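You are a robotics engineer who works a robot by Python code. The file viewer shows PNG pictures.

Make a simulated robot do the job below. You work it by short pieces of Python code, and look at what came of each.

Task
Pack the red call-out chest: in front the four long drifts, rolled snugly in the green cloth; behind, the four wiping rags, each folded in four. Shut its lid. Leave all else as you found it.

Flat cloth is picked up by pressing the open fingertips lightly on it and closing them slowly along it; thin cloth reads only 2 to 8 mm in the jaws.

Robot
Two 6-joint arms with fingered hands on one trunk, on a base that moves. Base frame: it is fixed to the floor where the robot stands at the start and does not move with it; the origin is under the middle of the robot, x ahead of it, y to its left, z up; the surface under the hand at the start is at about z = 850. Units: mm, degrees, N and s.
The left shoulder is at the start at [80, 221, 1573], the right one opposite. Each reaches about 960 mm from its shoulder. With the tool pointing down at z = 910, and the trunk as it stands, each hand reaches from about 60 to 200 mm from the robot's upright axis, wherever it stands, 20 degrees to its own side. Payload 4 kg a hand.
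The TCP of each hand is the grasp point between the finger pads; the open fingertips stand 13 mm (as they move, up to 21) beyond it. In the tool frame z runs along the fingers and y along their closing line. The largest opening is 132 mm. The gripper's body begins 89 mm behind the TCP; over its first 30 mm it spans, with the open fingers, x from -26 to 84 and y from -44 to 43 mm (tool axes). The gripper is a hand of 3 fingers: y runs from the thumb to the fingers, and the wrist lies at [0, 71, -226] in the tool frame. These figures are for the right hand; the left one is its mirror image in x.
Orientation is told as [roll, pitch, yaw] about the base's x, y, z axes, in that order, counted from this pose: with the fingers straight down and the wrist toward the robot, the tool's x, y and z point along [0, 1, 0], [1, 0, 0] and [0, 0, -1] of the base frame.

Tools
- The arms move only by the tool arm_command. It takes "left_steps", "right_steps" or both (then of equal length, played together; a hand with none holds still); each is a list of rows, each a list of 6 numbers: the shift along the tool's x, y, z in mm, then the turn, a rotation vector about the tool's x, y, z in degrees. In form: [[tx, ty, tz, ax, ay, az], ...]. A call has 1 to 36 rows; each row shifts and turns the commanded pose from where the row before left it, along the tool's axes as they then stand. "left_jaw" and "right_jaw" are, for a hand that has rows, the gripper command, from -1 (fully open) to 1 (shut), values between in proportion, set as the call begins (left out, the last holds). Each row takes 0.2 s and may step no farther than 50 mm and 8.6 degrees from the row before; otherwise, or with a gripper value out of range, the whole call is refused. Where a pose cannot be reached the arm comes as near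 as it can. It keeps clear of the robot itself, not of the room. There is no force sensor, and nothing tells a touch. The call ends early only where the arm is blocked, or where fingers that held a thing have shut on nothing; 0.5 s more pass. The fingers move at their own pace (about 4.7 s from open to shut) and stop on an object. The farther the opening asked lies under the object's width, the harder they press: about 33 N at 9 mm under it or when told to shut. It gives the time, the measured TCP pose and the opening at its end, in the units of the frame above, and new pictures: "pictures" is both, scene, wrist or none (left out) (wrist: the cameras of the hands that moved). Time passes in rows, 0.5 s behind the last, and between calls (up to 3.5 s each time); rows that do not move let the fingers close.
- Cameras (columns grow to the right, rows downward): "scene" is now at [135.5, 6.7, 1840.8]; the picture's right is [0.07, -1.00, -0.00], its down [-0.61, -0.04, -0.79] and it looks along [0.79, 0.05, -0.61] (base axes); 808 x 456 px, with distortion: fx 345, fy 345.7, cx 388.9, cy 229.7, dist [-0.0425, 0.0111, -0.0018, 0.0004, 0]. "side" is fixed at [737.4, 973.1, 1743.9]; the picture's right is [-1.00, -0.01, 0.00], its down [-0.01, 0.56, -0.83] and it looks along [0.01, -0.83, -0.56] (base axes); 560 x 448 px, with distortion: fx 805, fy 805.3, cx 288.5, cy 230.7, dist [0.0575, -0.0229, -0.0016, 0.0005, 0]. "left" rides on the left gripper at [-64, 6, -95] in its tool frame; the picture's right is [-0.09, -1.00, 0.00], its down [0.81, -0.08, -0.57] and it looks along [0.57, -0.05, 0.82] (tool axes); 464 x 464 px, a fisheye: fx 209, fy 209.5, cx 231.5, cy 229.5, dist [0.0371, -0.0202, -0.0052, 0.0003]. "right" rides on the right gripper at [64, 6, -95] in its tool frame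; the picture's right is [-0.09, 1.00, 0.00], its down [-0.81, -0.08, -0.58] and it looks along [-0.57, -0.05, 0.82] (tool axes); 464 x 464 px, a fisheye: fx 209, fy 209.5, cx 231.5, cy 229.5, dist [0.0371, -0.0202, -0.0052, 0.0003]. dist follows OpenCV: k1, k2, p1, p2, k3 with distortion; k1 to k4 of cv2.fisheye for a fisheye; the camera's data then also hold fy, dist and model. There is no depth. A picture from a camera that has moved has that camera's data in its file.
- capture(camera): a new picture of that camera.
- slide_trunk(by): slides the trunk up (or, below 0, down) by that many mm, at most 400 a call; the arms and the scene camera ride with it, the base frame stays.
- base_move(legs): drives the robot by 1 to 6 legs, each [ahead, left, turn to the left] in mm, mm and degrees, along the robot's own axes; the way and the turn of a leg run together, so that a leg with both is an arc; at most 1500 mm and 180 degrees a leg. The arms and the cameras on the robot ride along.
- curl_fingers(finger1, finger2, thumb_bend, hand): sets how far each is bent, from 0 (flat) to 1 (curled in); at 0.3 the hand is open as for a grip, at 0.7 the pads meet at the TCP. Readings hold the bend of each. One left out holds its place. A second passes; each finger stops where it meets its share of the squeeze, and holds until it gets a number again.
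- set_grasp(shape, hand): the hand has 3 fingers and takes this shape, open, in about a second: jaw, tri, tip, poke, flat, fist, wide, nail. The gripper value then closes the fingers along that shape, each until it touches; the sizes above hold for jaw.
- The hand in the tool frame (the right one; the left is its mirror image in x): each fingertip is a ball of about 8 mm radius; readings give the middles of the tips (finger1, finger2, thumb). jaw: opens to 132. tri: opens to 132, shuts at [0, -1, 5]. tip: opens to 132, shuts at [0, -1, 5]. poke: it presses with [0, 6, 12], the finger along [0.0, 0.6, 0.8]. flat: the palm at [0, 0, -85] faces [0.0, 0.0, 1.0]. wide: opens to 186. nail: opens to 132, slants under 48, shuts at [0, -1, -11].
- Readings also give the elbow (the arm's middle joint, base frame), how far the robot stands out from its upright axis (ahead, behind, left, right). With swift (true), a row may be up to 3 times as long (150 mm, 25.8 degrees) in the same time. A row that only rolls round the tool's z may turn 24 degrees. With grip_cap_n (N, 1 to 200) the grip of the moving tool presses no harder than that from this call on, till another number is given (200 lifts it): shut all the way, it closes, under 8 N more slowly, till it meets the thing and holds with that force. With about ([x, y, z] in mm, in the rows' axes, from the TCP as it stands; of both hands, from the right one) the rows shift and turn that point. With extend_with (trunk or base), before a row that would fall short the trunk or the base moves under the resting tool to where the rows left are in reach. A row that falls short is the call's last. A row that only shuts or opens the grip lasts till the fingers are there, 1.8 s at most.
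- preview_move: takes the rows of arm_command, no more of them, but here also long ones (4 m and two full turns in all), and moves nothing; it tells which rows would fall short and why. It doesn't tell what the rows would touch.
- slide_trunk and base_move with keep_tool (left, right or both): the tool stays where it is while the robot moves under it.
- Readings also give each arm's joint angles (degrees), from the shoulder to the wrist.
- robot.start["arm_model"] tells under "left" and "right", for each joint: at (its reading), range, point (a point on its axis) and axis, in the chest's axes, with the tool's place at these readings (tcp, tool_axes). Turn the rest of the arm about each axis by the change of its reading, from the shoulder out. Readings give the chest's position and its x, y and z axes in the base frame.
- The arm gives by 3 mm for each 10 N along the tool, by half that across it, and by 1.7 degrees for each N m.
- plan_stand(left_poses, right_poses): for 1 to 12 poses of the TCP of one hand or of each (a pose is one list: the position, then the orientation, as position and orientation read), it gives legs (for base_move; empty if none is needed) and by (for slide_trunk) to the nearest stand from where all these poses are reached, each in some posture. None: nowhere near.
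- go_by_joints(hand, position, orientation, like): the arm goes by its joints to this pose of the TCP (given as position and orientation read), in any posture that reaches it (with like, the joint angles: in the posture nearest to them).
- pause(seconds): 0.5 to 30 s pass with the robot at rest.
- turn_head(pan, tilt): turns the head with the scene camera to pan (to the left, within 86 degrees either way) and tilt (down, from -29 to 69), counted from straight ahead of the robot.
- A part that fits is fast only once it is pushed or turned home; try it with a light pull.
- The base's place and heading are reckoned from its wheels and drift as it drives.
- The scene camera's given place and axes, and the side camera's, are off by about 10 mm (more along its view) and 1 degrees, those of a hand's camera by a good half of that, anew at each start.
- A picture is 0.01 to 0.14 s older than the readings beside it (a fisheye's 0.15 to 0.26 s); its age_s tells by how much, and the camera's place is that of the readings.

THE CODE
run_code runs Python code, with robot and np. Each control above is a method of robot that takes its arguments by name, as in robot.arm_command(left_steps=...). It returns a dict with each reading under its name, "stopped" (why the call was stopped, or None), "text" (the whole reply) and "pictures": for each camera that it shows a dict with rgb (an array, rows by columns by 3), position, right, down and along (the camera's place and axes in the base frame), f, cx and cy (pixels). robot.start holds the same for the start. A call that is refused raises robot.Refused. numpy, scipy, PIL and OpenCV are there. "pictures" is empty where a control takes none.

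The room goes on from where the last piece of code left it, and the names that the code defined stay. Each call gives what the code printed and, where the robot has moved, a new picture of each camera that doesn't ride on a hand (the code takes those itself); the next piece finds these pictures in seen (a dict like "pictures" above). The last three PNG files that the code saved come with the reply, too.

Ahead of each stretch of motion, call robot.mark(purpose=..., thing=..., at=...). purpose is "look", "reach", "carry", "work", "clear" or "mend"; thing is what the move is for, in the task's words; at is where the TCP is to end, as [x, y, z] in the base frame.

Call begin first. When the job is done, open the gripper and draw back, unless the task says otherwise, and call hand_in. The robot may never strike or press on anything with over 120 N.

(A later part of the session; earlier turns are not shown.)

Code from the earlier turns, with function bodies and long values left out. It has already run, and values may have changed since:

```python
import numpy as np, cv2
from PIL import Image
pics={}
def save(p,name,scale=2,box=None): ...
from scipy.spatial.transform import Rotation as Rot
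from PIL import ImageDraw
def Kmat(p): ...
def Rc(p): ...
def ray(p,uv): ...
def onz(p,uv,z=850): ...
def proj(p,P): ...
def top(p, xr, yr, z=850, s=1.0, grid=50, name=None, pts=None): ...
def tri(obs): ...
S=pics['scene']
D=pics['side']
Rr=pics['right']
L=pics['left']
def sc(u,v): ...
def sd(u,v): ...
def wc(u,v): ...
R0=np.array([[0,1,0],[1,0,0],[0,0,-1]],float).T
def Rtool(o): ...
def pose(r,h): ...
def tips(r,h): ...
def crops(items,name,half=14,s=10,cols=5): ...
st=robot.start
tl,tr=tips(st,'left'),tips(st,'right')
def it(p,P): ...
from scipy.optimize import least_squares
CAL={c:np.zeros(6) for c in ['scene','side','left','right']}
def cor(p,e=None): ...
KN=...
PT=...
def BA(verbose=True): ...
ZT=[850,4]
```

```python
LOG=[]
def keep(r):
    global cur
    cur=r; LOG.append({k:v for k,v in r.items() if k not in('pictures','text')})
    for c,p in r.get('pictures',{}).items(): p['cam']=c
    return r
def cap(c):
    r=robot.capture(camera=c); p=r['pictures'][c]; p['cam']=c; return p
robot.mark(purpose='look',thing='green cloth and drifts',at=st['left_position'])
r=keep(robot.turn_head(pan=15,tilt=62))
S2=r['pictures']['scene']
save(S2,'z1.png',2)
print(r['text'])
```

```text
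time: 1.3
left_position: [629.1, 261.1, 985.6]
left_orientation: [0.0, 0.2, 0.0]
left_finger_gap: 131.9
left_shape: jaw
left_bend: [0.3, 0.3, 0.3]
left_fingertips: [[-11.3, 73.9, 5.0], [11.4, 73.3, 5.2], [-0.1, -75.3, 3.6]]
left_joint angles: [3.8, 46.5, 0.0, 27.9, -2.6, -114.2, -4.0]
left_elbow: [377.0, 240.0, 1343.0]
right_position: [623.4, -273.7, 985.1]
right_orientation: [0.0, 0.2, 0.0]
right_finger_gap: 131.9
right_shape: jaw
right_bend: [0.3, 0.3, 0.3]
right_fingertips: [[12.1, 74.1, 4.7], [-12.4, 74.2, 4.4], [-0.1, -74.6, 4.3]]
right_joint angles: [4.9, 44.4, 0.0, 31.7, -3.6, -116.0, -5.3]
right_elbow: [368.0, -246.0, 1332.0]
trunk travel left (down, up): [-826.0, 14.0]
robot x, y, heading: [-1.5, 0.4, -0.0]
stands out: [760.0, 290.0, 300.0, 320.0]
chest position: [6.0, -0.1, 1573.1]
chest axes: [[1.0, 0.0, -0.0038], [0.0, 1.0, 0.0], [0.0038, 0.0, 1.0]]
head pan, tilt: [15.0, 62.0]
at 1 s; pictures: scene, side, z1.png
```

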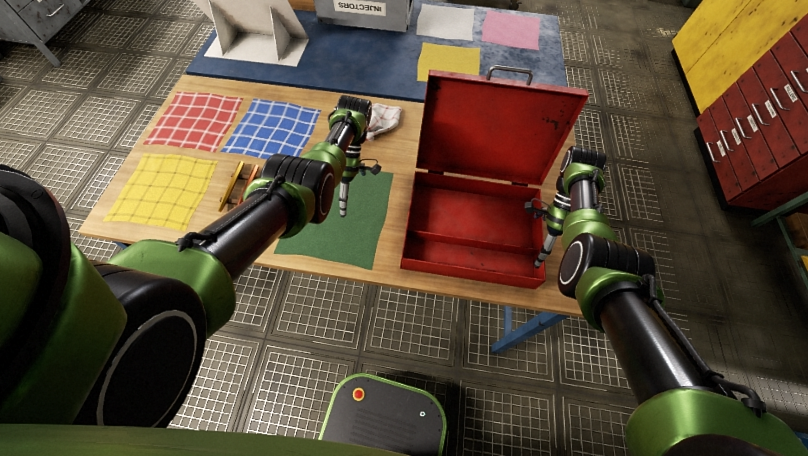

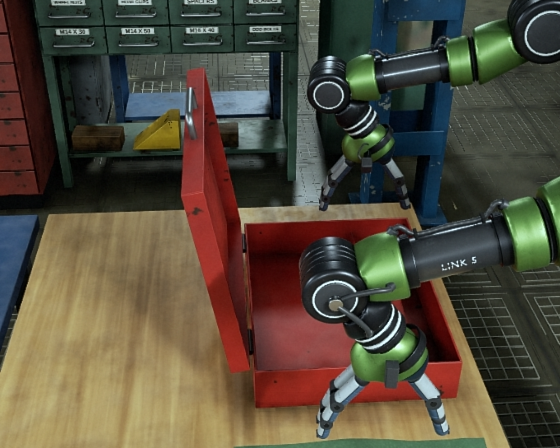

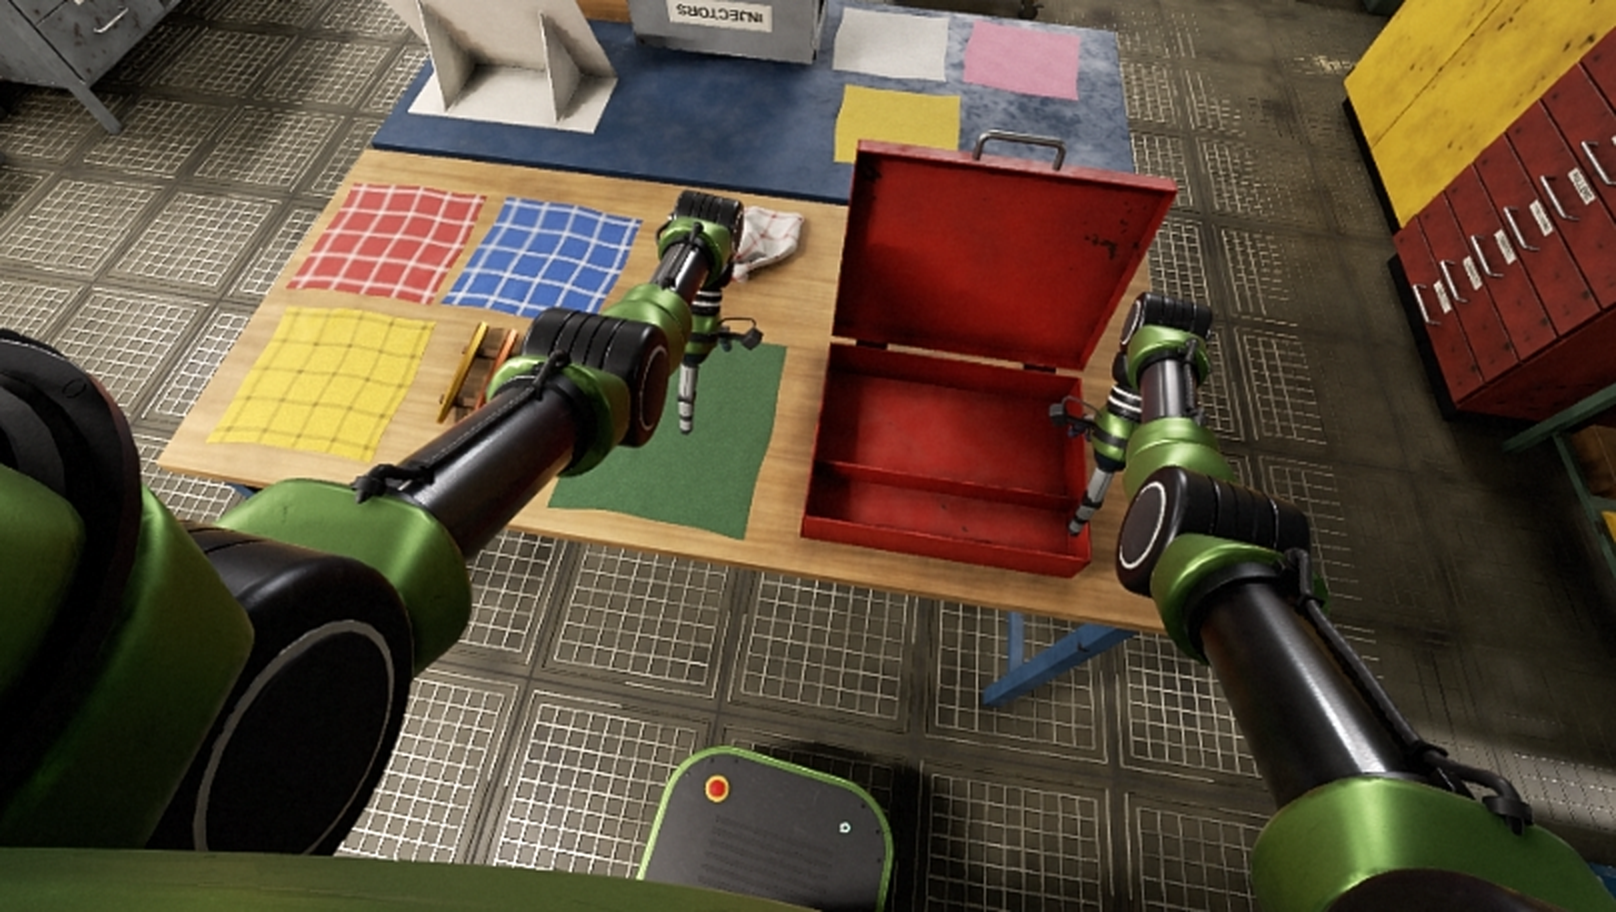

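```python
c2=cor(S2)
print('leg R foot',onz(c2,[wc(988,700)],0).round(),'leg L',onz(c2,[wc(228,487),wc(255,492)],600).round())
for z in (150,250): print('base',z,onz(c2,[wc(730,745),wc(850,785),wc(645,860),wc(892,860)],z).round())
print('table',onz(c2,[wc(159,462),wc(510,523),wc(1160,628),wc(365,149)],852).round())
top(c2,(300,1250),(-400,1250),852,.95,100,'z1.png')
AM=st['arm_model']
def fk(h,q):
    m=AM[h]; P=np.array(m['tcp'],float); R=np.array(m['tool_axes'],float).T
    pts=[np.array(p,float) for p in m['point']]
    for i in range(6,-1,-1):
        if i==2: continue
        a=np.array(m['axis'][i],float); a/=np.linalg.norm(a)
        Q=Rot.from_rotvec(a*np.radians(q[i]-m['at'][i])).as_matrix(); o=np.array(m['point'][i],float)
        P=o+Q@(P-o); R=Q@R
        for j in range(i+1,7): pts[j]=o+Q@(pts[j]-o)
    return P,R,pts
def chest(r=None):
    r=cur if r is None else r
    return np.array(r['chest position'],float),np.array(r['chest axes'],float).T
def stand(x,y,hd,z): return np.array([x,y,z],float)+Rot.from_euler('z',hd,degrees=True).apply([7.5,0,0]),Rot.from_euler('z',hd,degrees=True).as_matrix()
IDX=[0,1,3,4,5,6]
def ik(h,P,R,q0,ch=None):
    C,A=chest() if ch is None else ch
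    Pl=A.T@(np.array(P,float)-C); Rl=A.T@R
    rg=np.array(AM[h]['range'])[IDX]; rg[4]=[-116.5,116.5]
    def f(x):
        q=np.zeros(7); q[IDX]=x; p,r,_=fk(h,q)
        return np.r_[p-Pl,np.degrees(Rot.from_matrix(r@Rl.T).as_rotvec())*3]
    s=least_squares(f,np.clip(np.array(q0,float)[IDX],rg[:,0]+.01,rg[:,1]-.01),bounds=(rg[:,0],rg[:,1]),max_nfev=40)
    q=np.zeros(7); q[IDX]=s.x
    pts=fk(h,q)[2]
    return q,np.linalg.norm(s.fun),C+A@pts[3],C+A@pts[5]
TH=6.0
def RT(yaw=0,lean=0,side=0,fwd=0,th=None):
    # yaw: direction thumb->fingers from bench forward; lean>0: wrist toward the fingers' side; fwd>0: fingers point away from robot
    th=TH if th is None else th
    return (Rot.from_euler('z',th,degrees=True)*Rot.from_euler('y',-fwd,degrees=True)*Rot.from_euler('z',yaw,degrees=True)*Rot.from_euler('y',lean,degrees=True)*Rot.from_euler('x',side,degrees=True)).as_matrix()@R0
for zz in (1573,1480,1400):
  ch=stand(170,275,6,zz)
  print('trunk',zz)
  for nm,h,P,R in [('bar1','left',(620,545,872),RT(-90)),('bar4','left',(610,690,872),RT(-90)),('bar1+','left',(620,545,872),RT(90)),('bar4+','left',(610,690,872),RT(90)),('lay','left',(540,315,872),RT(0)),('near','left',(455,400,865),RT(0)),('nearR','right',(470,215,865),RT(0)),('far','left',(795,430,865),RT(0)),('farR','right',(812,245,865),RT(0)),('farR10','right',(812,245,865),RT(0,fwd=12)),('lift','left',(640,320,1070),RT(0)),('lift2','left',(540,320,1070),RT(0))]:
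    q,e,el,wr=ik(h,P,R,st[h+'_joint angles'],ch); print(' ',nm,q[IDX].round(),round(e,1),el.round())
```

```text
leg R foot [[ 540. -445.    0.]] leg L [[ 386. 1190.  600.]
 [ 391. 1132.  600.]]
base 150 [[ 251.  141.  150.]
 [ 243. -136.  150.]
 [ -14.  245.  150.]
 [ 124. -254.  150.]]
base 250 [[ 243.  134.  250.]
 [ 235. -127.  250.]
 [  -7.  231.  250.]
 [ 123. -238.  250.]]
table [[ 334. 1079.  852.]
 [ 396.  497.  852.]
 [ 497. -450.  852.]
 [1080. 1168.  852.]]
trunk 1573
  bar1 [-10.   5.  73. -39. -88. -75.] 0.0 [ 301.  498. 1204.]
  bar4 [ 11.   6.  72. -41. -74. -90.] 0.0 [ 304.  526. 1205.]
  bar1+ [ 10.   5.  73.  39. -88.  75.] 0.0 [ 298.  523. 1204.]
  bar4+ [ 29.  15.  60.  34. -96.  59.] 0.0 [ 338.  578. 1221.]
  lay [ -31.    9.   68.   21. -112.   33.] 0.0 [ 316.  462. 1209.]
  near [ -24.   -8.   86.   17. -115.   26.] 0.0 [ 214.  508. 1197.]
  nearR [ -25.   -9.   87.   17. -115.   27.] 0.0 [ 259.   54. 1197.]
  far [-12.  45.  12.   8. -84.   9.] 51.6 [ 520.  472. 1337.]
  farR [-11.  45.  12.   7. -84.   9.] 49.5 [ 554.  151. 1337.]
  farR10 [-12.  44.  12.   6. -78.  10.] 23.3 [ 549.  154. 1332.]
  lift [ -27.   60.    2.   18. -116.   29.] 81.7 [ 551.  382. 1422.]
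  lift2 [ -33.   55.    2.   22. -116.   39.] 135.8 [ 522.  355. 1390.]
trunk 1480
  bar1 [ -10.    3.   92.  -40. -100.  -85.] 0.0 [ 284.  499. 1108.]
  bar4 [  11.    4.   91.  -39.  -87. -101.] 0.0 [ 288.  521. 1109.]
  bar1+ [  10.    3.   92.   40. -100.   85.] 0.0 [ 282.  519. 1108.]
  bar4+ [  29.   11.   81.   37. -110.   69.] 0.0 [ 320.  566. 1120.]
  lay [ -31.   42.   15.   21. -116.   31.] 90.6 [ 484.  384. 1230.]
  near [ -23.   41.    2.   16. -116.   21.] 133.0 [ 493.  422. 1225.]
  nearR [ -24.   41.    2.   16. -116.   21.] 134.0 [ 513.  202. 1224.]
  far [-12.  52.  12.   8. -99.  11.] 17.5 [ 547.  470. 1282.]
  farR [ -11.   52.   12.    7. -100.   10.] 15.5 [ 580.  159. 1282.]
  farR10 [ -12.   38.   39.    6. -105.   12.] 0.0 [ 524.  146. 1211.]
  lift [ -29.   66.    2.   20. -116.   41.] 128.4 [ 560.  366. 1366.]
  lift2 [ -36.   61.    2.   24. -116.   56.] 188.1 [ 530.  330. 1335.]
trunk 1400
  bar1 [ -10.    4.  104.  -42. -110.  -94.] 0.0 [ 291.  499. 1029.]
  bar4 [  11.    5.  103.  -40.  -97. -109.] 0.0 [ 294.  523. 1030.]
  bar1+ [  10.    4.  104.   42. -110.   94.] 0.0 [ 289.  521. 1029.]
  bar4+ [  28.   10.   96.   40. -116.   78.] 12.4 [ 314.  561. 1038.]
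  lay [ -32.   54.    2.   21. -116.   35.] 121.3 [ 519.  359. 1210.]
  near [ -27.   45.    2.   18. -116.   33.] 178.3 [ 500.  398. 1162.]
  nearR [ -28.   45.    2.   18. -116.   34.] 179.2 [ 515.  228. 1162.]
  far [ -12.   53.   24.    9. -116.   13.] 3.4 [ 548.  470. 1205.]
  farR [ -11.   53.   23.    8. -116.   12.] 5.9 [ 583.  160. 1207.]
  farR10 [ -12.   35.   57.    7. -116.   15.] 18.6 [ 508.  141. 1115.]
  lift [ -30.   73.    2.   23. -116.   53.] 169.0 [ 566.  353. 1326.]
  lift2 [ -38.   68.    2.   27. -116.   70.] 230.6 [ 536.  314. 1295.]
at 1 s; pictures: z1.png
```

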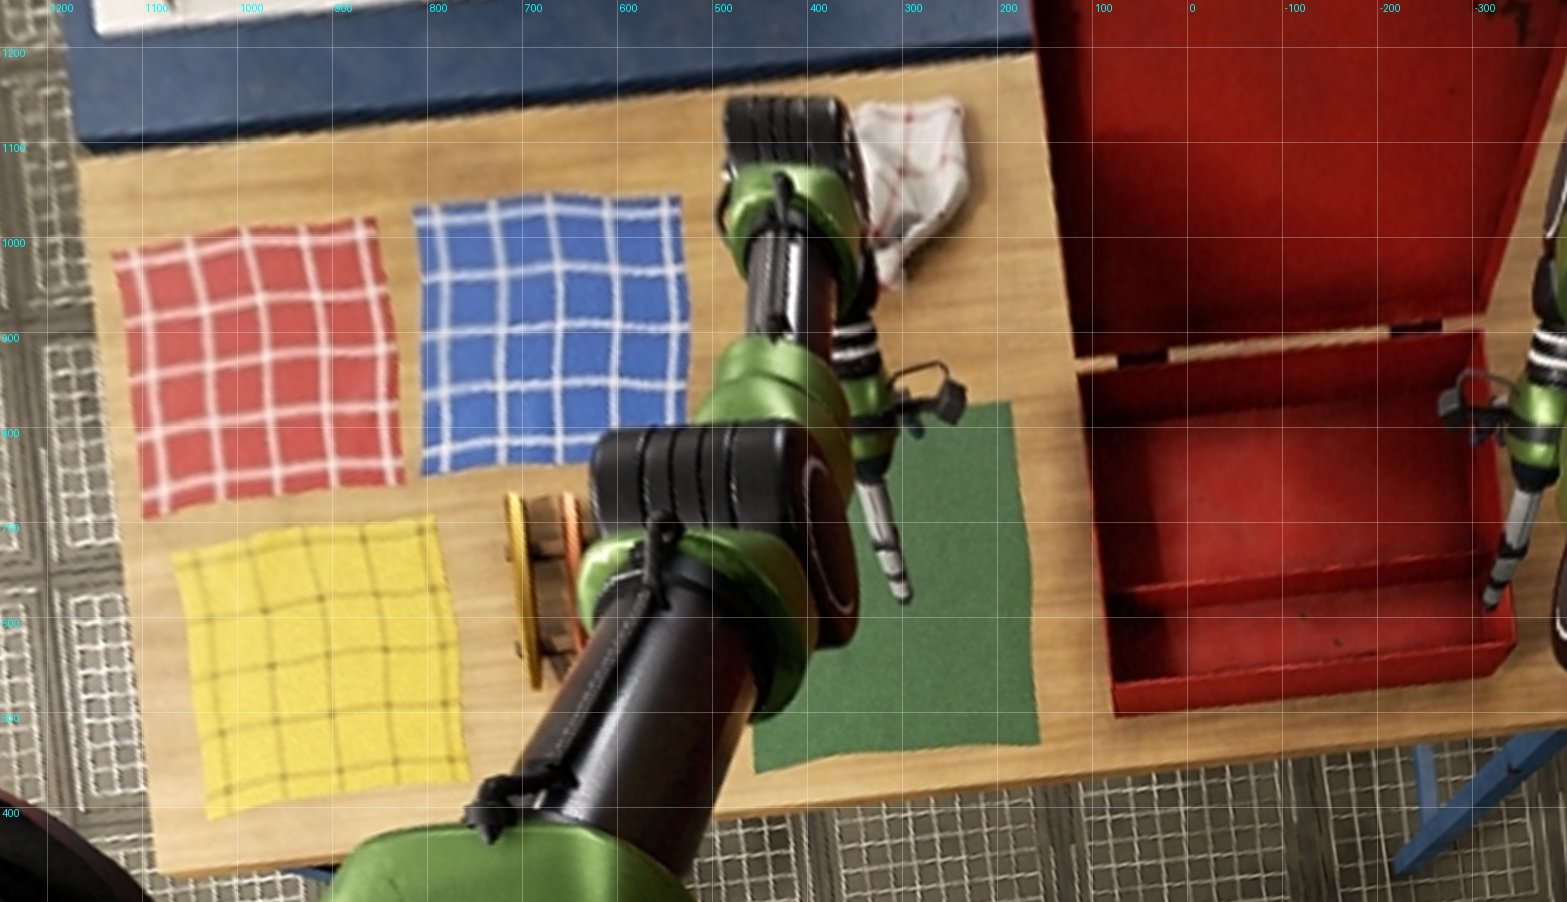

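```python
from scipy.spatial.transform import Slerp
from scipy.interpolate import PchipInterpolator
CMD={}
def sync(hs=('left','right')):
    for h in hs: CMD[h]=pose(cur,h)
def brief(r=None):
    r=cur if r is None else r
    print('t',r['time'],'stopped:',r['stopped'],'base',r['robot x, y, heading'],'chest z',r['chest position'][2])
    for h in('left','right'):
        d=(np.array(r[h+'_position'])-CMD[h][0]).round(1) if h in CMD else None
        print(' ',h,r[h+'_position'],r[h+'_orientation'],'gap',r[h+'_finger_gap'],'meas-cmd',d,'q',np.array(r[h+'_joint angles'])[IDX].round().tolist(),'tips',r[h+'_fingertips'])
def dense(h,wps,n=400):
    # wps: list of (P,R); smooth path from the commanded pose
    P=[CMD[h][0]]+[np.array(w[0],float) for w in wps]; R=[CMD[h][1]]
    for w in wps: R.append(R[-1] if w[1] is None else w[1])
    return np.array(P),Rot.from_matrix(np.array(R))
def plan(paths,v=40,w=7.5,ease=True,minrows=1,tail=0,head=0):
    # paths: {hand:[(P,R),...]} with equally many waypoints; returns the pose list of each hand
    D={h:dense(h,paths[h]) for h in paths}
    m=len(next(iter(D.values()))[0])
    seg=np.zeros(m-1)
    for h,(P,R) in D.items():
        seg=np.maximum(seg,np.linalg.norm(np.diff(P,axis=0),axis=1)/v)
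        seg=np.maximum(seg,np.degrees((R[:-1].inv()*R[1:]).magnitude())/w)
    seg=np.maximum(seg,1e-3); T=np.r_[0,np.cumsum(seg)]
    n=max(minrows,int(np.ceil(T[-1]+(1.0 if ease and T[-1]>2 else 0))))
    while True:
        wt=np.ones(n)
        if ease and n>2: wt[0]=wt[-1]=.5
        s=np.cumsum(wt)/wt.sum()*T[-1]; s[-1]=T[-1]
        out={}; ok=True
        for h,(P,R) in D.items():
            Ps=PchipInterpolator(T,P)(s); Rs=Slerp(T,R)(np.clip(s,0,T[-1]))
            out[h]=[CMD[h]]*head+list(zip(Ps,Rs.as_matrix())); out[h]+=[out[h][-1]]*tail
            rw=np.array(rows(h,out[h]))
            if np.linalg.norm(rw[:,:3],axis=1).max()>49.5 or np.linalg.norm(rw[:,3:],axis=1).max()>8.5: ok=False
        if ok: return out
        n+=1
def rows(h,poses):
    P,R=CMD[h]; o=[]
    for P2,R2 in poses:
        o.append([float(a) for a in np.r_[R.T@(P2-P),np.degrees(Rot.from_matrix(R.T@R2).as_rotvec())]]); P,R=P2,R2
    return o
def check(pl,ch=None,step=1,show=False):
    good=True
    for h,ps in pl.items():
        q=np.array(cur[h+'_joint angles']); worst=0; jump=0; qs=[]
        for i,(P,R) in enumerate(ps):
            q2,e,el,wr=ik(h,P,R,q,ch); jump=max(jump,np.abs(q2-q).max()); q=q2; worst=max(worst,e); qs.append(q[IDX])
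            if show: print('   ',h,i,P.round(),q[IDX].round(),round(e,1),'el',el.round(),'wr',wr.round())
        qs=np.array(qs)
        print(' check',h,len(ps),'rows err %.1f jump %.0f'%(worst,jump),'min',qs.min(0).round(),'max',qs.max(0).round())
        good&=worst<3
    return good
def jawv(gap): return float(np.clip(1-2*gap/132.,-1,1))
def run(pl,gap=None,pictures=None,quiet=False,**kw):
    n=len(next(iter(pl.values()))); i=0
    while i<n:
        j=min(n,i+36); a=dict(kw)
        for h in pl:
            a[h+'_steps']=rows(h,pl[h][i:j])
            if gap is not None and i==0:
                g=gap.get(h) if isinstance(gap,dict) else gap
                if g is not None: a[h+'_jaw']=jawv(g)
        if pictures and j==n: a['pictures']=pictures
        r=keep(robot.arm_command(**a))
        for h in pl: CMD[h]=pl[h][j-1]
        if r['stopped']:
            print('STOPPED',r['stopped']); sync(list(pl)); break
        i=j
    if not quiet: brief(r)
    return r
def go(left=None,right=None,gap=None,pictures=None,v=40,w=7.5,minrows=1,tail=0,head=0,chk=True,quiet=False,**kw):
    paths={h:p for h,p in(('left',left),('right',right)) if p is not None}
    pl=plan(paths,v,w,True,minrows,tail,head)
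    if chk and not check(pl): raise RuntimeError('path not reachable')
    return run(pl,gap,pictures,quiet,**kw)
sync()
robot.mark(purpose='reach',thing='drifts',at=[640,590,985])
r=keep(robot.base_move(legs=[[45,272,5]])); sync(); brief()
S3=r['pictures']['scene']; L3=cap('left'); R3=cap('right')
save(L3,'z1.png',2); top(cor(S3),(300,1250),(-400,1250),852,.95,100,'z2.png')
```

```text
t 3.5 stopped: None base [34.4, 278.6, 5.1] chest z 1573.1
  left [635.3, 589.8, 986.6] [0.1, 0.2, 5.1] gap 131.9 meas-cmd [0. 0. 0.] q [4.0, 46.0, 28.0, -3.0, -114.0, -4.0] tips [[-11.3, 73.9, 5.0], [11.4, 73.3, 5.2], [-0.1, -75.3, 3.6]]
  right [677.9, 56.4, 984.8] [0.1, 0.2, 5.1] gap 131.9 meas-cmd [0. 0. 0.] q [5.0, 44.0, 32.0, -4.0, -116.0, -5.0] tips [[12.1, 74.1, 4.7], [-12.4, 74.2, 4.4], [-0.1, -74.6, 4.3]]
at 3 s; pictures: scene, side, z1.png, z2.png
```

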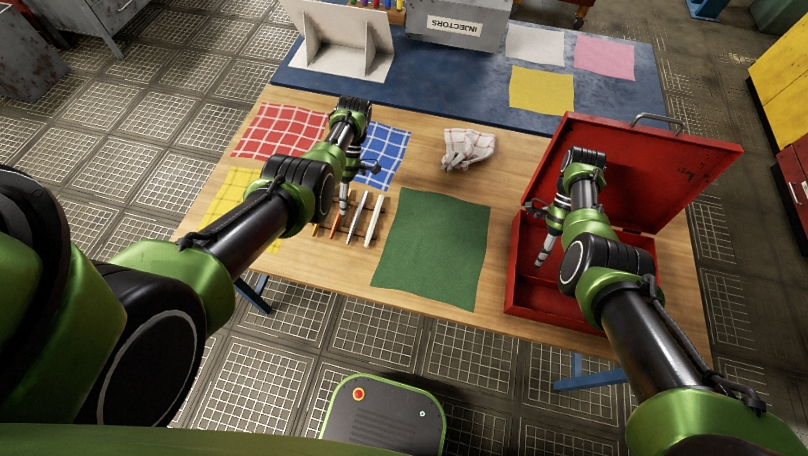

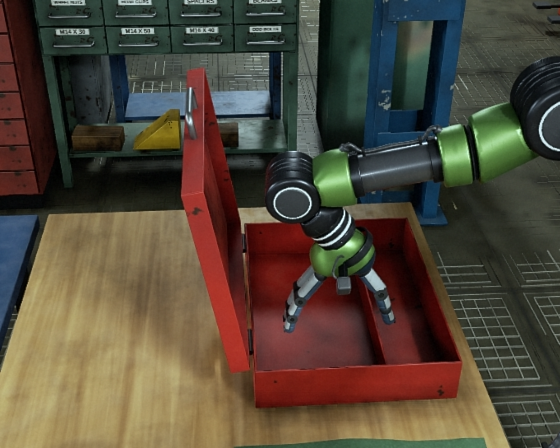

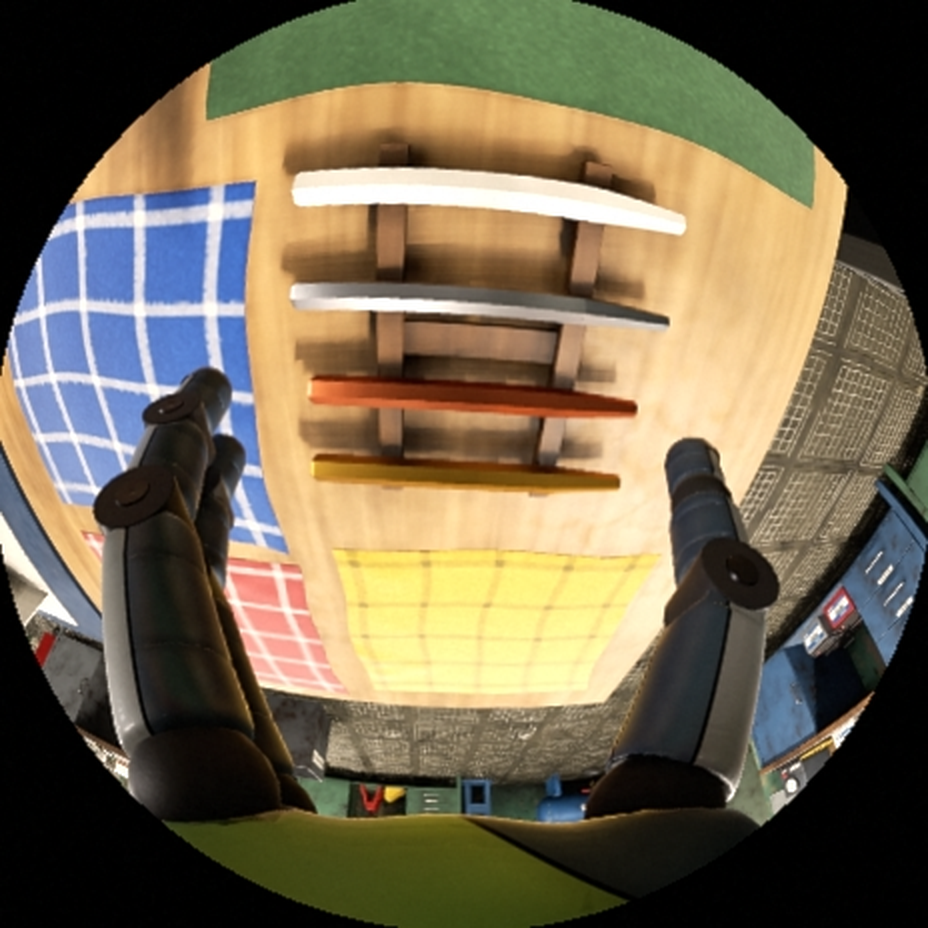

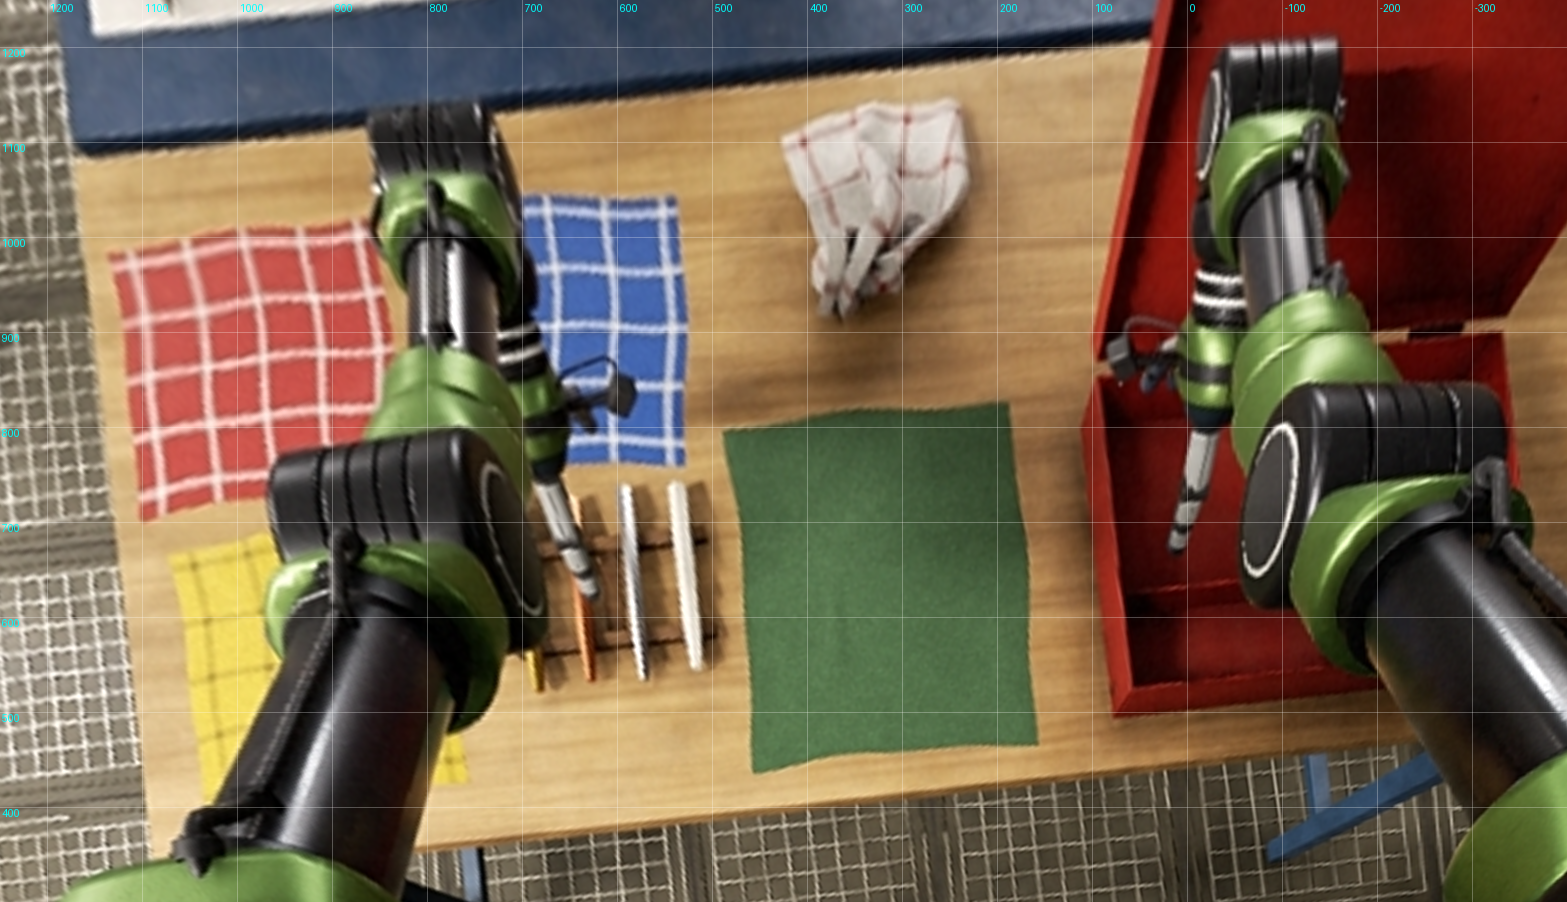

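```python
save(L3,'z1.png',6.5,(130,60,355,260))
cl=cor(L3); c0=cor(L)
def zl(u,v): return np.array([(u+.5)/8-.5+145,(v+.5)/8-.5+270])
for n,a,b in [('white far',wc(293,190),zl(155,310)),('white near',wc(685,225),zl(992,308)),('silver far',wc(291,296),zl(194,417)),('silver near',wc(669,322),zl(983,420)),('orange far',wc(310,390),zl(258,513)),('orange near',wc(636,408),zl(942,518)),('yel far',wc(312,466),zl(282,593)),('yel near',wc(620,483),zl(942,598)),('rail',wc(395,144),zl(345,190)),('green FL',wc(207,120),wc(252,560)),('green NL',wc(811,209),wc(657,563))]:
    P,e=tri([(cl,a),(c0,b)]); print(n,P.round(1),e)
top(cl,(480,780),(460,730),874,3.5,20,'z2.png')
save(R3,'z3.png',2)
```

```text
white far [725.9 530.8 872.9] [array([-0., -0.]), array([ 0., -0.])]
white near [535.2 508.8 872.6] [array([-1.5, -0.6]), array([0.9, 0.4])]
silver far [724.7 586.6 869.7] [array([0., 0.]), array([-0.,  0.])]
silver near [525.3 561.8 871.4] [array([-1.4, -0.7]), array([0.8, 0.4])]
orange far [713.7 641.8 868.7] [array([-0.3, -0. ]), array([ 0.2, -0. ])]
orange near [524.5 616.7 871.5] [array([-1.1, -0.6]), array([0.6, 0.3])]
yel far [712.7 696.3 870. ] [array([0.1, 0. ]), array([-0.,  0.])]
yel near [512.8 671.5 872.1] [array([-1.1, -0.6]), array([0.6, 0.4])]
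rail [682.4 503.1 853. ] [array([0.1, 0. ]), array([-0.1,  0. ])]
green FL [796.8 486.9 850.7] [array([-1.6,  0. ]), array([ 1. , -0.3])]
green NL [432.6 456.2 851.2] [array([0.2, 0.1]), array([-0.2, -0.1])]
at 3 s; pictures: z1.png, z2.png, z3.png
```

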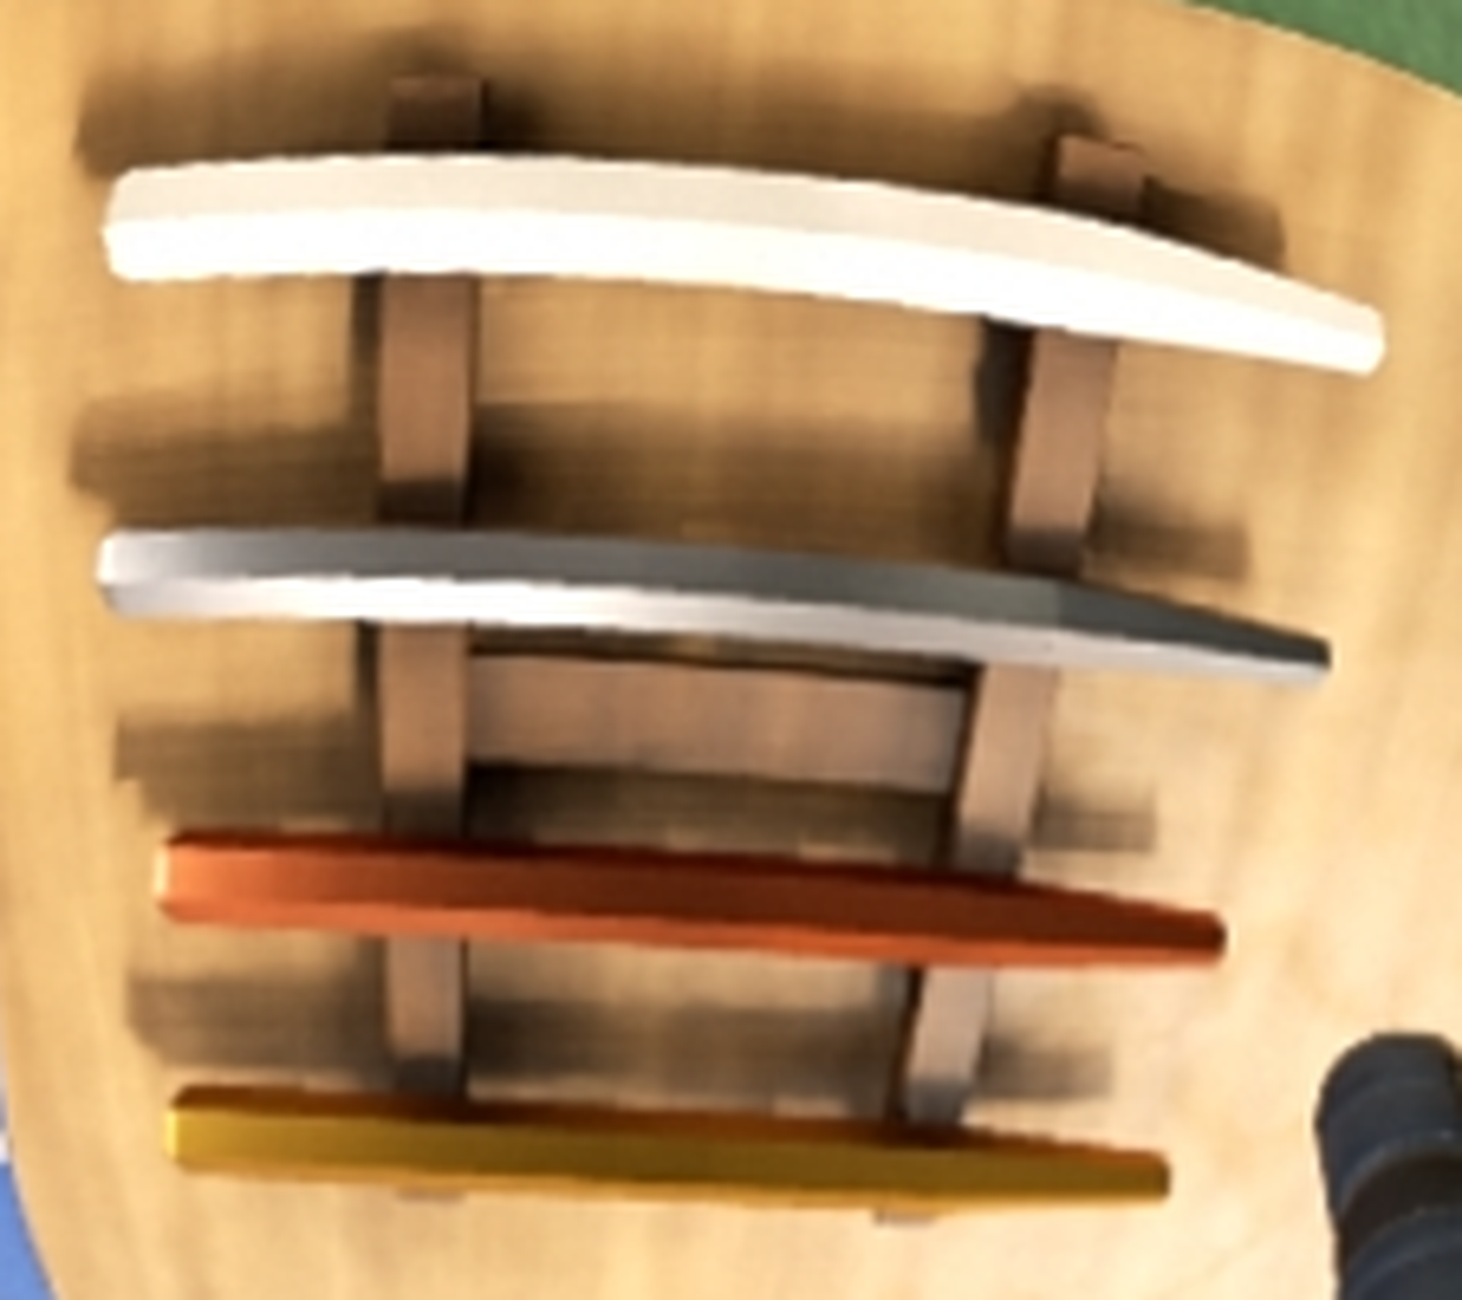

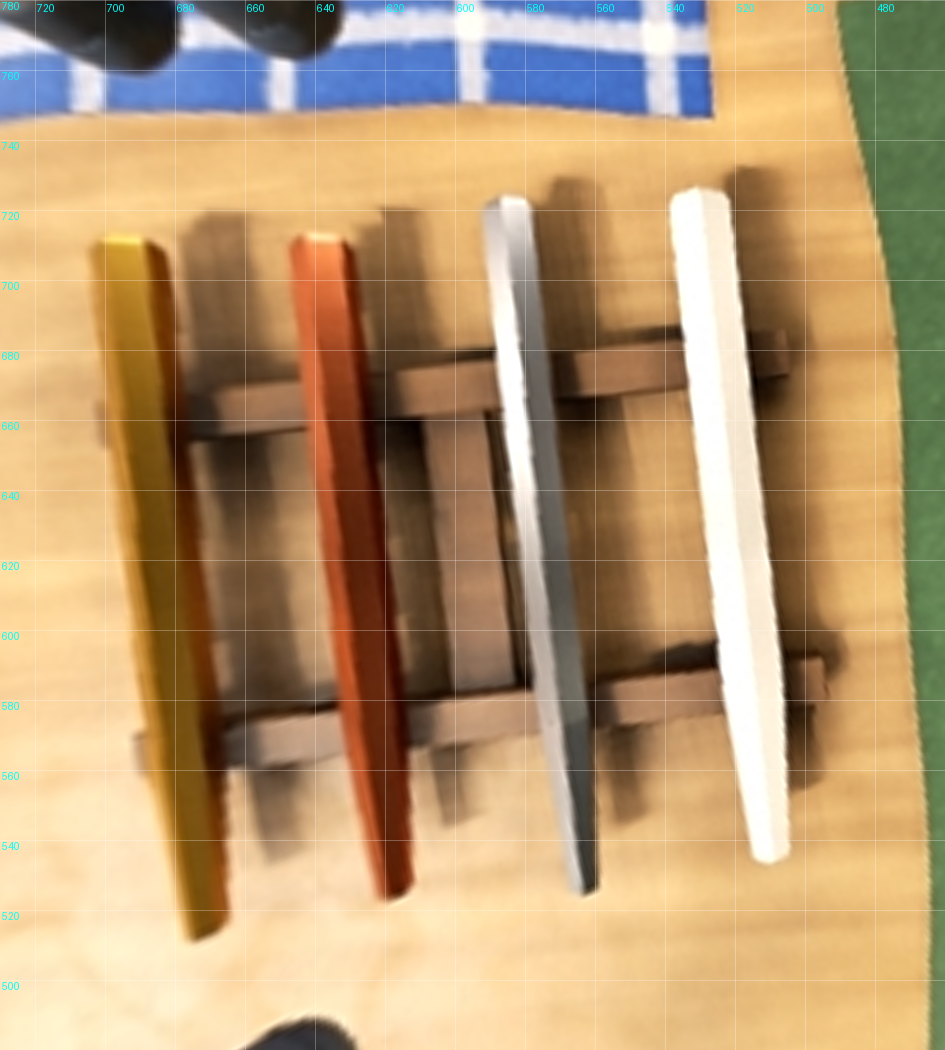

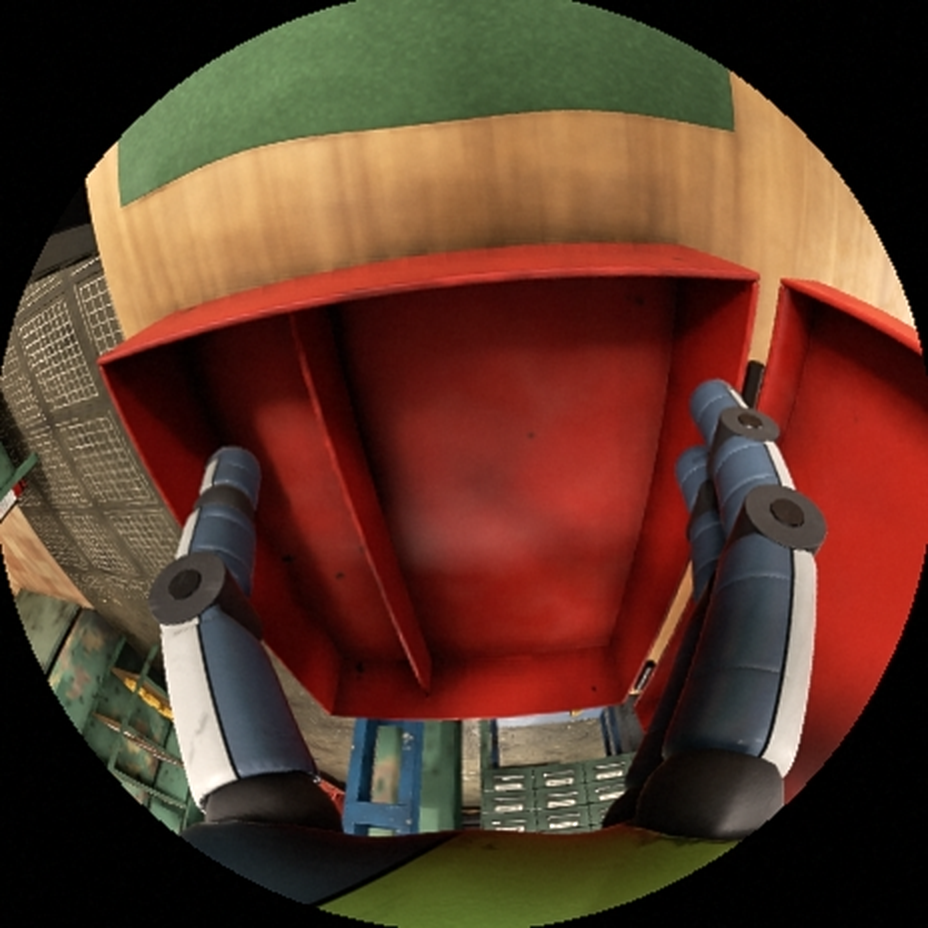

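```python
GTH=5.0
gu=np.array([np.cos(np.radians(GTH)),np.sin(np.radians(GTH)),0]); gv=np.array([-gu[1],gu[0],0]); G0=np.array([457.,307.,0])
def G(s,t,z): return G0+gu*s+gv*t+np.array([0,0,z])
BARS={'white':(635,520.3),'silver':(630,575.2),'orange':(623,630),'yellow':(617,685)}
ql=[0,10,0,80,-40,-90,-90]; qL=[-25,10,0,80,-20,-50,-150]; qR=[-25,10,0,80,-20,-50,-150]
for zz in (1440,1400):
  ch=stand(34.4,278.6,5.1,zz); print(zz)
  for nm,h,P,R,q0 in [('white','left',(635,520,875),RT(-90,th=6.6),ql),('yellow','left',(617,685,875),RT(-90,th=6.6),ql),('lay','left',G(85,0,872),RT(-180,25,th=5),qL),
     ('nearL','left',G(20,85,865),RT(-180,th=5),qL),('nearR','right',G(20,-85,865),RT(180,th=5),qR),('farL','left',G(345,85,865),RT(-180,th=5),qL),('farL hi','left',G(140,85,1080),RT(-180,th=5),qL),('backL','left',G(-90,85,950),RT(-180,th=5),qL),('backL2','left',G(-90,85,950),RT(-180,-30,th=5),qL),('parkR','right',G(40,-220,1000),RT(180,th=5),qR)]:
    q,e,el,wr=ik(h,P,R,q0,ch); print(' ',nm,q[IDX].round(),round(e,1),el.round(),wr.round())
pl=plan({'left':[((625,540,1040),RT(-45,fwd=10)),((620,520,1090),RT(-90,th=6.6))],'right':[((590,70,1040),RT(70,fwd=10)),(G(40,-190,1150),RT(170,th=5))]})
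check(pl,show=True)
```

```text
1440
  white [ -11.   27.   65.  -40. -100.  -82.] 0.0 [ 302.  485. 1125.] [ 643.  450. 1101.]
  yellow [  7.  25.  68. -40. -89. -96.] 0.0 [ 289.  545. 1119.] [ 625.  615. 1101.]
  lay [ -41.   -5.   98.  -52.  -49. -120.] 0.0 [ 104.  501. 1064.] [ 383.  300. 1046.]
  nearL [ -27.   -9.  109.  -18.  -65. -151.] 0.0 [  80.  513. 1064.] [ 399.  387. 1090.]
  nearR [ -24.  -10.  110.  -17.  -64. -154.] 0.0 [ 113.   53. 1064.] [ 414.  218. 1091.]
  farL [ -13.   55.   12.  -18.  -29. -154.] 1.9 [ 422.  459. 1258.] [ 720.  416. 1091.]
  farL hi [ -19.   19.  114.  -12.  -95. -166.] 0.0 [ 252.  466. 1099.] [ 519.  398. 1305.]
  backL [ -39.  -21.  134.  -24.  -81. -144.] 0.0 [  15.  560. 1076.] [ 289.  378. 1175.]
  backL2 [ -26.   -4.  120.   -4. -107. -156.] 0.0 [ 108.  502. 1064.] [ 411.  388. 1181.]
  parkR [  -2.   -6.  129.   -7.  -83. -172.] 24.5 [ 137.   66. 1064.] [ 440.  106. 1223.]
1400
  white [ -11.   27.   72.  -40. -105.  -86.] 0.0 [ 301.  485. 1085.] [ 643.  450. 1101.]
  yellow [   7.   25.   74.  -40.  -94. -100.] 0.0 [ 289.  545. 1079.] [ 625.  615. 1101.]
  lay [ -41.   -4.  104.  -48.  -53. -126.] 0.0 [ 104.  501. 1024.] [ 383.  300. 1046.]
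  nearL [ -27.   -8.  115.  -18.  -71. -153.] 0.0 [  85.  511. 1024.] [ 399.  387. 1090.]
  nearR [ -24.   -9.  116.  -16.  -71. -156.] 0.0 [ 118.   56. 1024.] [ 414.  218. 1091.]
  farL [ -13.   46.   36.  -12.  -44. -161.] 0.0 [ 392.  463. 1171.] [ 723.  416. 1090.]
  farL hi [ -19.   23.  116.  -12. -101. -167.] 0.0 [ 274.  461. 1071.] [ 519.  398. 1305.]
  backL [ -39.  -18.  139.  -24.  -88. -148.] 0.0 [  29.  551. 1032.] [ 289.  378. 1175.]
  backL2 [ -26.   -1.  125.   -5. -114. -157.] 0.0 [ 124.  496. 1025.] [ 411.  388. 1181.]
  parkR [  -2.   -2.  133.   -6.  -91. -172.] 26.8 [ 161.   69. 1024.] [ 440.  102. 1223.]
    left 0 [635. 586. 990.] [   3.   47.   27.   -4. -114.   -6.] 0.0 el [ 389.  543. 1346.] wr [ 704.  589. 1216.]
    left 1 [633. 580. 996.] [   2.   44.   34.   -7. -116.   -9.] 1.7 el [ 377.  535. 1330.] wr [ 701.  575. 1222.]
    left 2 [ 632.  573. 1002.] [   1.   44.   35.   -9. -116.  -13.] 7.7 el [ 376.  529. 1328.] wr [ 703.  563. 1224.]
    left 3 [ 631.  567. 1008.] [  -0.   43.   37.  -12. -116.  -17.] 13.4 el [ 373.  523. 1324.] wr [ 702.  550. 1227.]
    left 4 [ 630.  561. 1014.] [  -1.   40.   42.  -15. -116.  -22.] 18.3 el [ 364.  517. 1313.] wr [ 697.  539. 1230.]
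    left 5 [ 628.  556. 1019.] [  -2.   35.   52.  -18. -116.  -27.] 21.0 el [ 338.  512. 1289.] wr [ 678.  528. 1236.]
    left 6 [ 627.  551. 1025.] [  -3.   31.   60.  -21. -116.  -32.] 20.8 el [ 318.  507. 1272.] wr [ 661.  518. 1244.]
    left 7 [ 627.  547. 1030.] [  -4.   29.   65.  -23. -116.  -37.] 18.6 el [ 306.  503. 1263.] wr [ 650.  509. 1251.]
    left 8 [ 626.  543. 1035.] [  -5.   27.   69.  -26. -116.  -41.] 15.1 el [ 297.  500. 1258.] wr [ 641.  501. 1258.]
    left 9 [ 625.  540. 1039.] [  -6.   26.   72.  -28. -116.  -45.] 10.5 el [ 291.  498. 1254.] wr [ 635.  494. 1265.]
    left 10 [ 625.  538. 1044.] [  -6.   26.   73.  -29. -116.  -49.] 9.4 el [ 290.  496. 1253.] wr [ 634.  489. 1270.]
    left 11 [ 624.  536. 1048.] [  -7.   26.   74.  -31. -116.  -52.] 8.6 el [ 291.  494. 1254.] wr [ 634.  485. 1274.]
    left 12 [ 623.  533. 1053.] [  -7.   26.   74.  -32. -116.  -56.] 7.5 el [ 291.  493. 1254.] wr [ 634.  481. 1279.]
    left 13 [ 623.  531. 1057.] [  -8.   26.   75.  -34. -116.  -60.] 6.0 el [ 292.  491. 1254.] wr [ 634.  477. 1283.]
    left 14 [ 622.  529. 1061.] [  -8.   26.   76.  -35. -116.  -63.] 4.2 el [ 292.  490. 1255.] wr [ 634.  473. 1288.]
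    left 15 [ 622.  527. 1065.] [  -8.   27.   76.  -36. -116.  -66.] 2.1 el [ 293.  488. 1255.] wr [ 635.  469. 1292.]
    left 16 [ 621.  526. 1069.] [  -9.   27.   76.  -37. -116.  -70.] 0.0 el [ 294.  487. 1256.] wr [ 635.  465. 1297.]
    left 17 [ 621.  524. 1072.] [  -9.   27.   77.  -38. -116.  -73.] 0.0 el [ 294.  486. 1256.] wr [ 634.  462. 1300.]
    left 18 [ 621.  523. 1076.] [  -9.   27.   78.  -39. -115.  -77.] 0.0 el [ 293.  485. 1256.] wr [ 633.  459. 1303.]
    left 19 [ 620.  522. 1079.] [ -10.   27.   78.  -40. -114.  -80.] 0.0 el [ 293.  484. 1255.] wr [ 632.  457. 1306.]
    left 20 [ 620.  521. 1083.] [ -10.   26.   79.  -41. -113.  -84.] 0.0 el [ 292.  483. 1255.] wr [ 631.  454. 1309.]
    left 21 [ 620.  520. 1086.] [ -10.   26.   80.  -41. -112.  -87.] 0.0 el [ 292.  482. 1255.] wr [ 630.  452. 1312.]
    left 22 [ 620.  520. 1089.] [ -10.   26.   80.  -42. -111.  -90.] 0.0 el [ 291.  481. 1254.] wr [ 629.  450. 1314.]
    left 23 [ 620.  520. 1090.] [ -10.   26.   80.  -42. -110.  -92.] 0.0 el [ 291.  481. 1254.] wr [ 628.  450. 1315.]
 check left 24 rows err 21.0 jump 10 min [ -10.   26.   27.  -42. -116.  -92.] max [   3.   47.   80.   -4. -110.   -6.]
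    right 0 [673.  57. 987.] [   4.   43.   34.   -6. -116.   -9.] 0.0 el [ 417.   63. 1326.] wr [ 742.   68. 1213.]
    right 1 [662.  57. 992.] [   3.   42.   35.  -11. -116.  -16.] 10.7 el [ 412.   69. 1322.] wr [ 738.   79. 1211.]
    right 2 [652.  58. 997.] [   2.   39.   42.  -16. -116.  -24.] 20.3 el [ 395.   73. 1304.] wr [ 726.   89. 1210.]
    right 3 [ 642.   59. 1003.] [   1.   28.   61.  -22. -116.  -33.] 23.8 el [ 342.   74. 1260.] wr [ 683.   96. 1218.]
    right 4 [ 633.   61. 1008.] [   0.   23.   70.  -26. -116.  -41.] 20.9 el [ 315.   75. 1244.] wr [ 658.  104. 1227.]
    right 5 [ 624.   62. 1014.] [  -1.   20.   76.  -30. -116.  -48.] 15.2 el [ 297.   77. 1234.] wr [ 639.  113. 1236.]
    right 6 [ 615.   64. 1020.] [  -2.   18.   81.  -33. -116.  -55.] 7.7 el [ 283.   79. 1228.] wr [ 624.  121. 1245.]
    right 7 [ 606.   66. 1026.] [  -3.   16.   85.  -36. -116.  -62.] 0.0 el [ 271.   80. 1223.] wr [ 610.  128. 1254.]
    right 8 [ 598.   68. 1033.] [  -4.   13.   90.  -38. -113.  -68.] 0.0 el [ 253.   79. 1216.] wr [ 590.  132. 1260.]
    right 9 [ 591.   70. 1039.] [  -5.   10.   95.  -39. -110.  -74.] 0.0 el [ 235.   78. 1211.] wr [ 570.  134. 1266.]
    right 10 [ 584.   72. 1046.] [  -5.    9.   99.  -40. -107.  -81.] 0.0 el [ 223.   76. 1208.] wr [ 556.  136. 1272.]
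    right 11 [ 577.   74. 1053.] [  -6.    7.  102.  -40. -104.  -88.] 0.0 el [ 212.   75. 1205.] wr [ 543.  137. 1278.]
    right 12 [ 570.   77. 1060.] [  -6.    5.  105.  -40. -102.  -95.] 0.0 el [ 202.   74. 1203.] wr [ 530.  138. 1285.]
    right 13 [ 564.   80. 1068.] [  -6.    4.  108.  -39.  -99. -101.] 0.0 el [ 192.   72. 1201.] wr [ 518.  138. 1292.]
    right 14 [ 557.   83. 1075.] [  -7.    2.  111.  -38.  -96. -108.] 0.0 el [ 184.   71. 1200.] wr [ 506.  138. 1300.]
    right 15 [ 551.   87. 1083.] [  -7.    1.  114.  -36.  -94. -115.] 0.0 el [ 176.   69. 1198.] wr [ 495.  138. 1307.]
    right 16 [ 545.   91. 1092.] [  -7.   -0.  116.  -34.  -92. -122.] 0.0 el [ 169.   68. 1198.] wr [ 485.  137. 1315.]
    right 17 [ 539.   95. 1100.] [  -7.   -1.  119.  -32.  -90. -128.] 0.0 el [ 163.   67. 1197.] wr [ 475.  135. 1324.]
    right 18 [ 534.   99. 1109.] [  -7.   -2.  121.  -29.  -89. -135.] 0.0 el [ 158.   66. 1197.] wr [ 467.  134. 1333.]
    right 19 [ 529.  104. 1117.] [  -7.   -2.  123.  -25.  -88. -142.] 0.0 el [ 155.   65. 1197.] wr [ 460.  132. 1342.]
    right 20 [ 524.  109. 1126.] [  -7.   -2.  125.  -21.  -87. -149.] 0.0 el [ 153.   65. 1196.] wr [ 453.  131. 1351.]
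    right 21 [ 519.  114. 1136.] [  -7.   -2.  127.  -17.  -88. -156.] 0.0 el [ 153.   65. 1196.] wr [ 448.  129. 1361.]
    right 22 [ 515.  119. 1145.] [  -7.   -2.  129.  -13.  -88. -163.] 0.0 el [ 154.   65. 1197.] wr [ 444.  128. 1370.]
    right 23 [ 513.  121. 1150.] [  -7.   -2.  130.  -11.  -89. -166.] 0.0 el [ 156.   65. 1197.] wr [ 443.  128. 1376.]
 check right 24 rows err 23.8 jump 19 min [  -7.   -2.   34.  -40. -116. -166.] max [  4.  43. 130.  -6. -87.  -9.]
at 3 s; pictures: none, as the robot has not moved
```

```python
robot.mark(purpose='reach',thing='white drift',at=[635,520,950])
pl=plan({'left':[((635,560,1020),RT(-25,fwd=14)),((635,535,1060),RT(-60,fwd=12)),((635,520.3,1095),RT(-90,th=6.6))],
         'right':[((655,55,1010),RT(28,fwd=14)),((590,55,1060),RT(75,fwd=10)),((520,60,1140),RT(130,th=5))]})
if check(pl):
    run(pl,gap={'left':34,'right':44})
    r=keep(robot.slide_trunk(by=-150)); sync(); brief()
    L4=cap('left'); save(L4,'z1.png',2); top(cor(L4),(480,780),(460,730),871,3.5,20,'z2.png',pts=list(BARS.values()))
```

```text
check left 19 rows err 10.7 jump 10 min [ -10.   26.   32.  -42. -116.  -92.] max [   3.   45.   77.   -4. -110.   -6.]
 check right 19 rows err 9.8 jump 13 min [  -3.    1.   35.  -41. -116. -139.] max [  4.  43. 125.  -6. -98.  -8.]
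at 3 s; pictures: none, as the robot has not moved
```

```python
pl=plan({'left':[((640,575,1005),RT(-10,fwd=14)),((635,545,1045),RT(-50,fwd=18)),((635,520.3,1095),RT(-90,th=6.6))],
         'right':[((670,55,1000),RT(12,fwd=14)),((615,55,1045),RT(60,fwd=18)),((520,60,1140),RT(130,th=5))]})
if check(pl):
    run(pl,gap={'left':34,'right':44})
    r=keep(robot.slide_trunk(by=-150)); sync(); brief()
    L4=cap('left'); save(L4,'z1.png',2); top(cor(L4),(480,780),(460,730),871,3.5,20,'z2.png',pts=list(BARS.values()))
```

```text
check left 20 rows err 2.8 jump 14 min [ -10.   23.   34.  -42. -116.  -92.] max [   3.   44.   79.   -4. -110.   -5.]
 check right 20 rows err 6.2 jump 13 min [  -3.    1.   38.  -39. -116. -139.] max [  5.  41. 125.  -5. -98.  -8.]
at 3 s; pictures: none, as the robot has not moved
```

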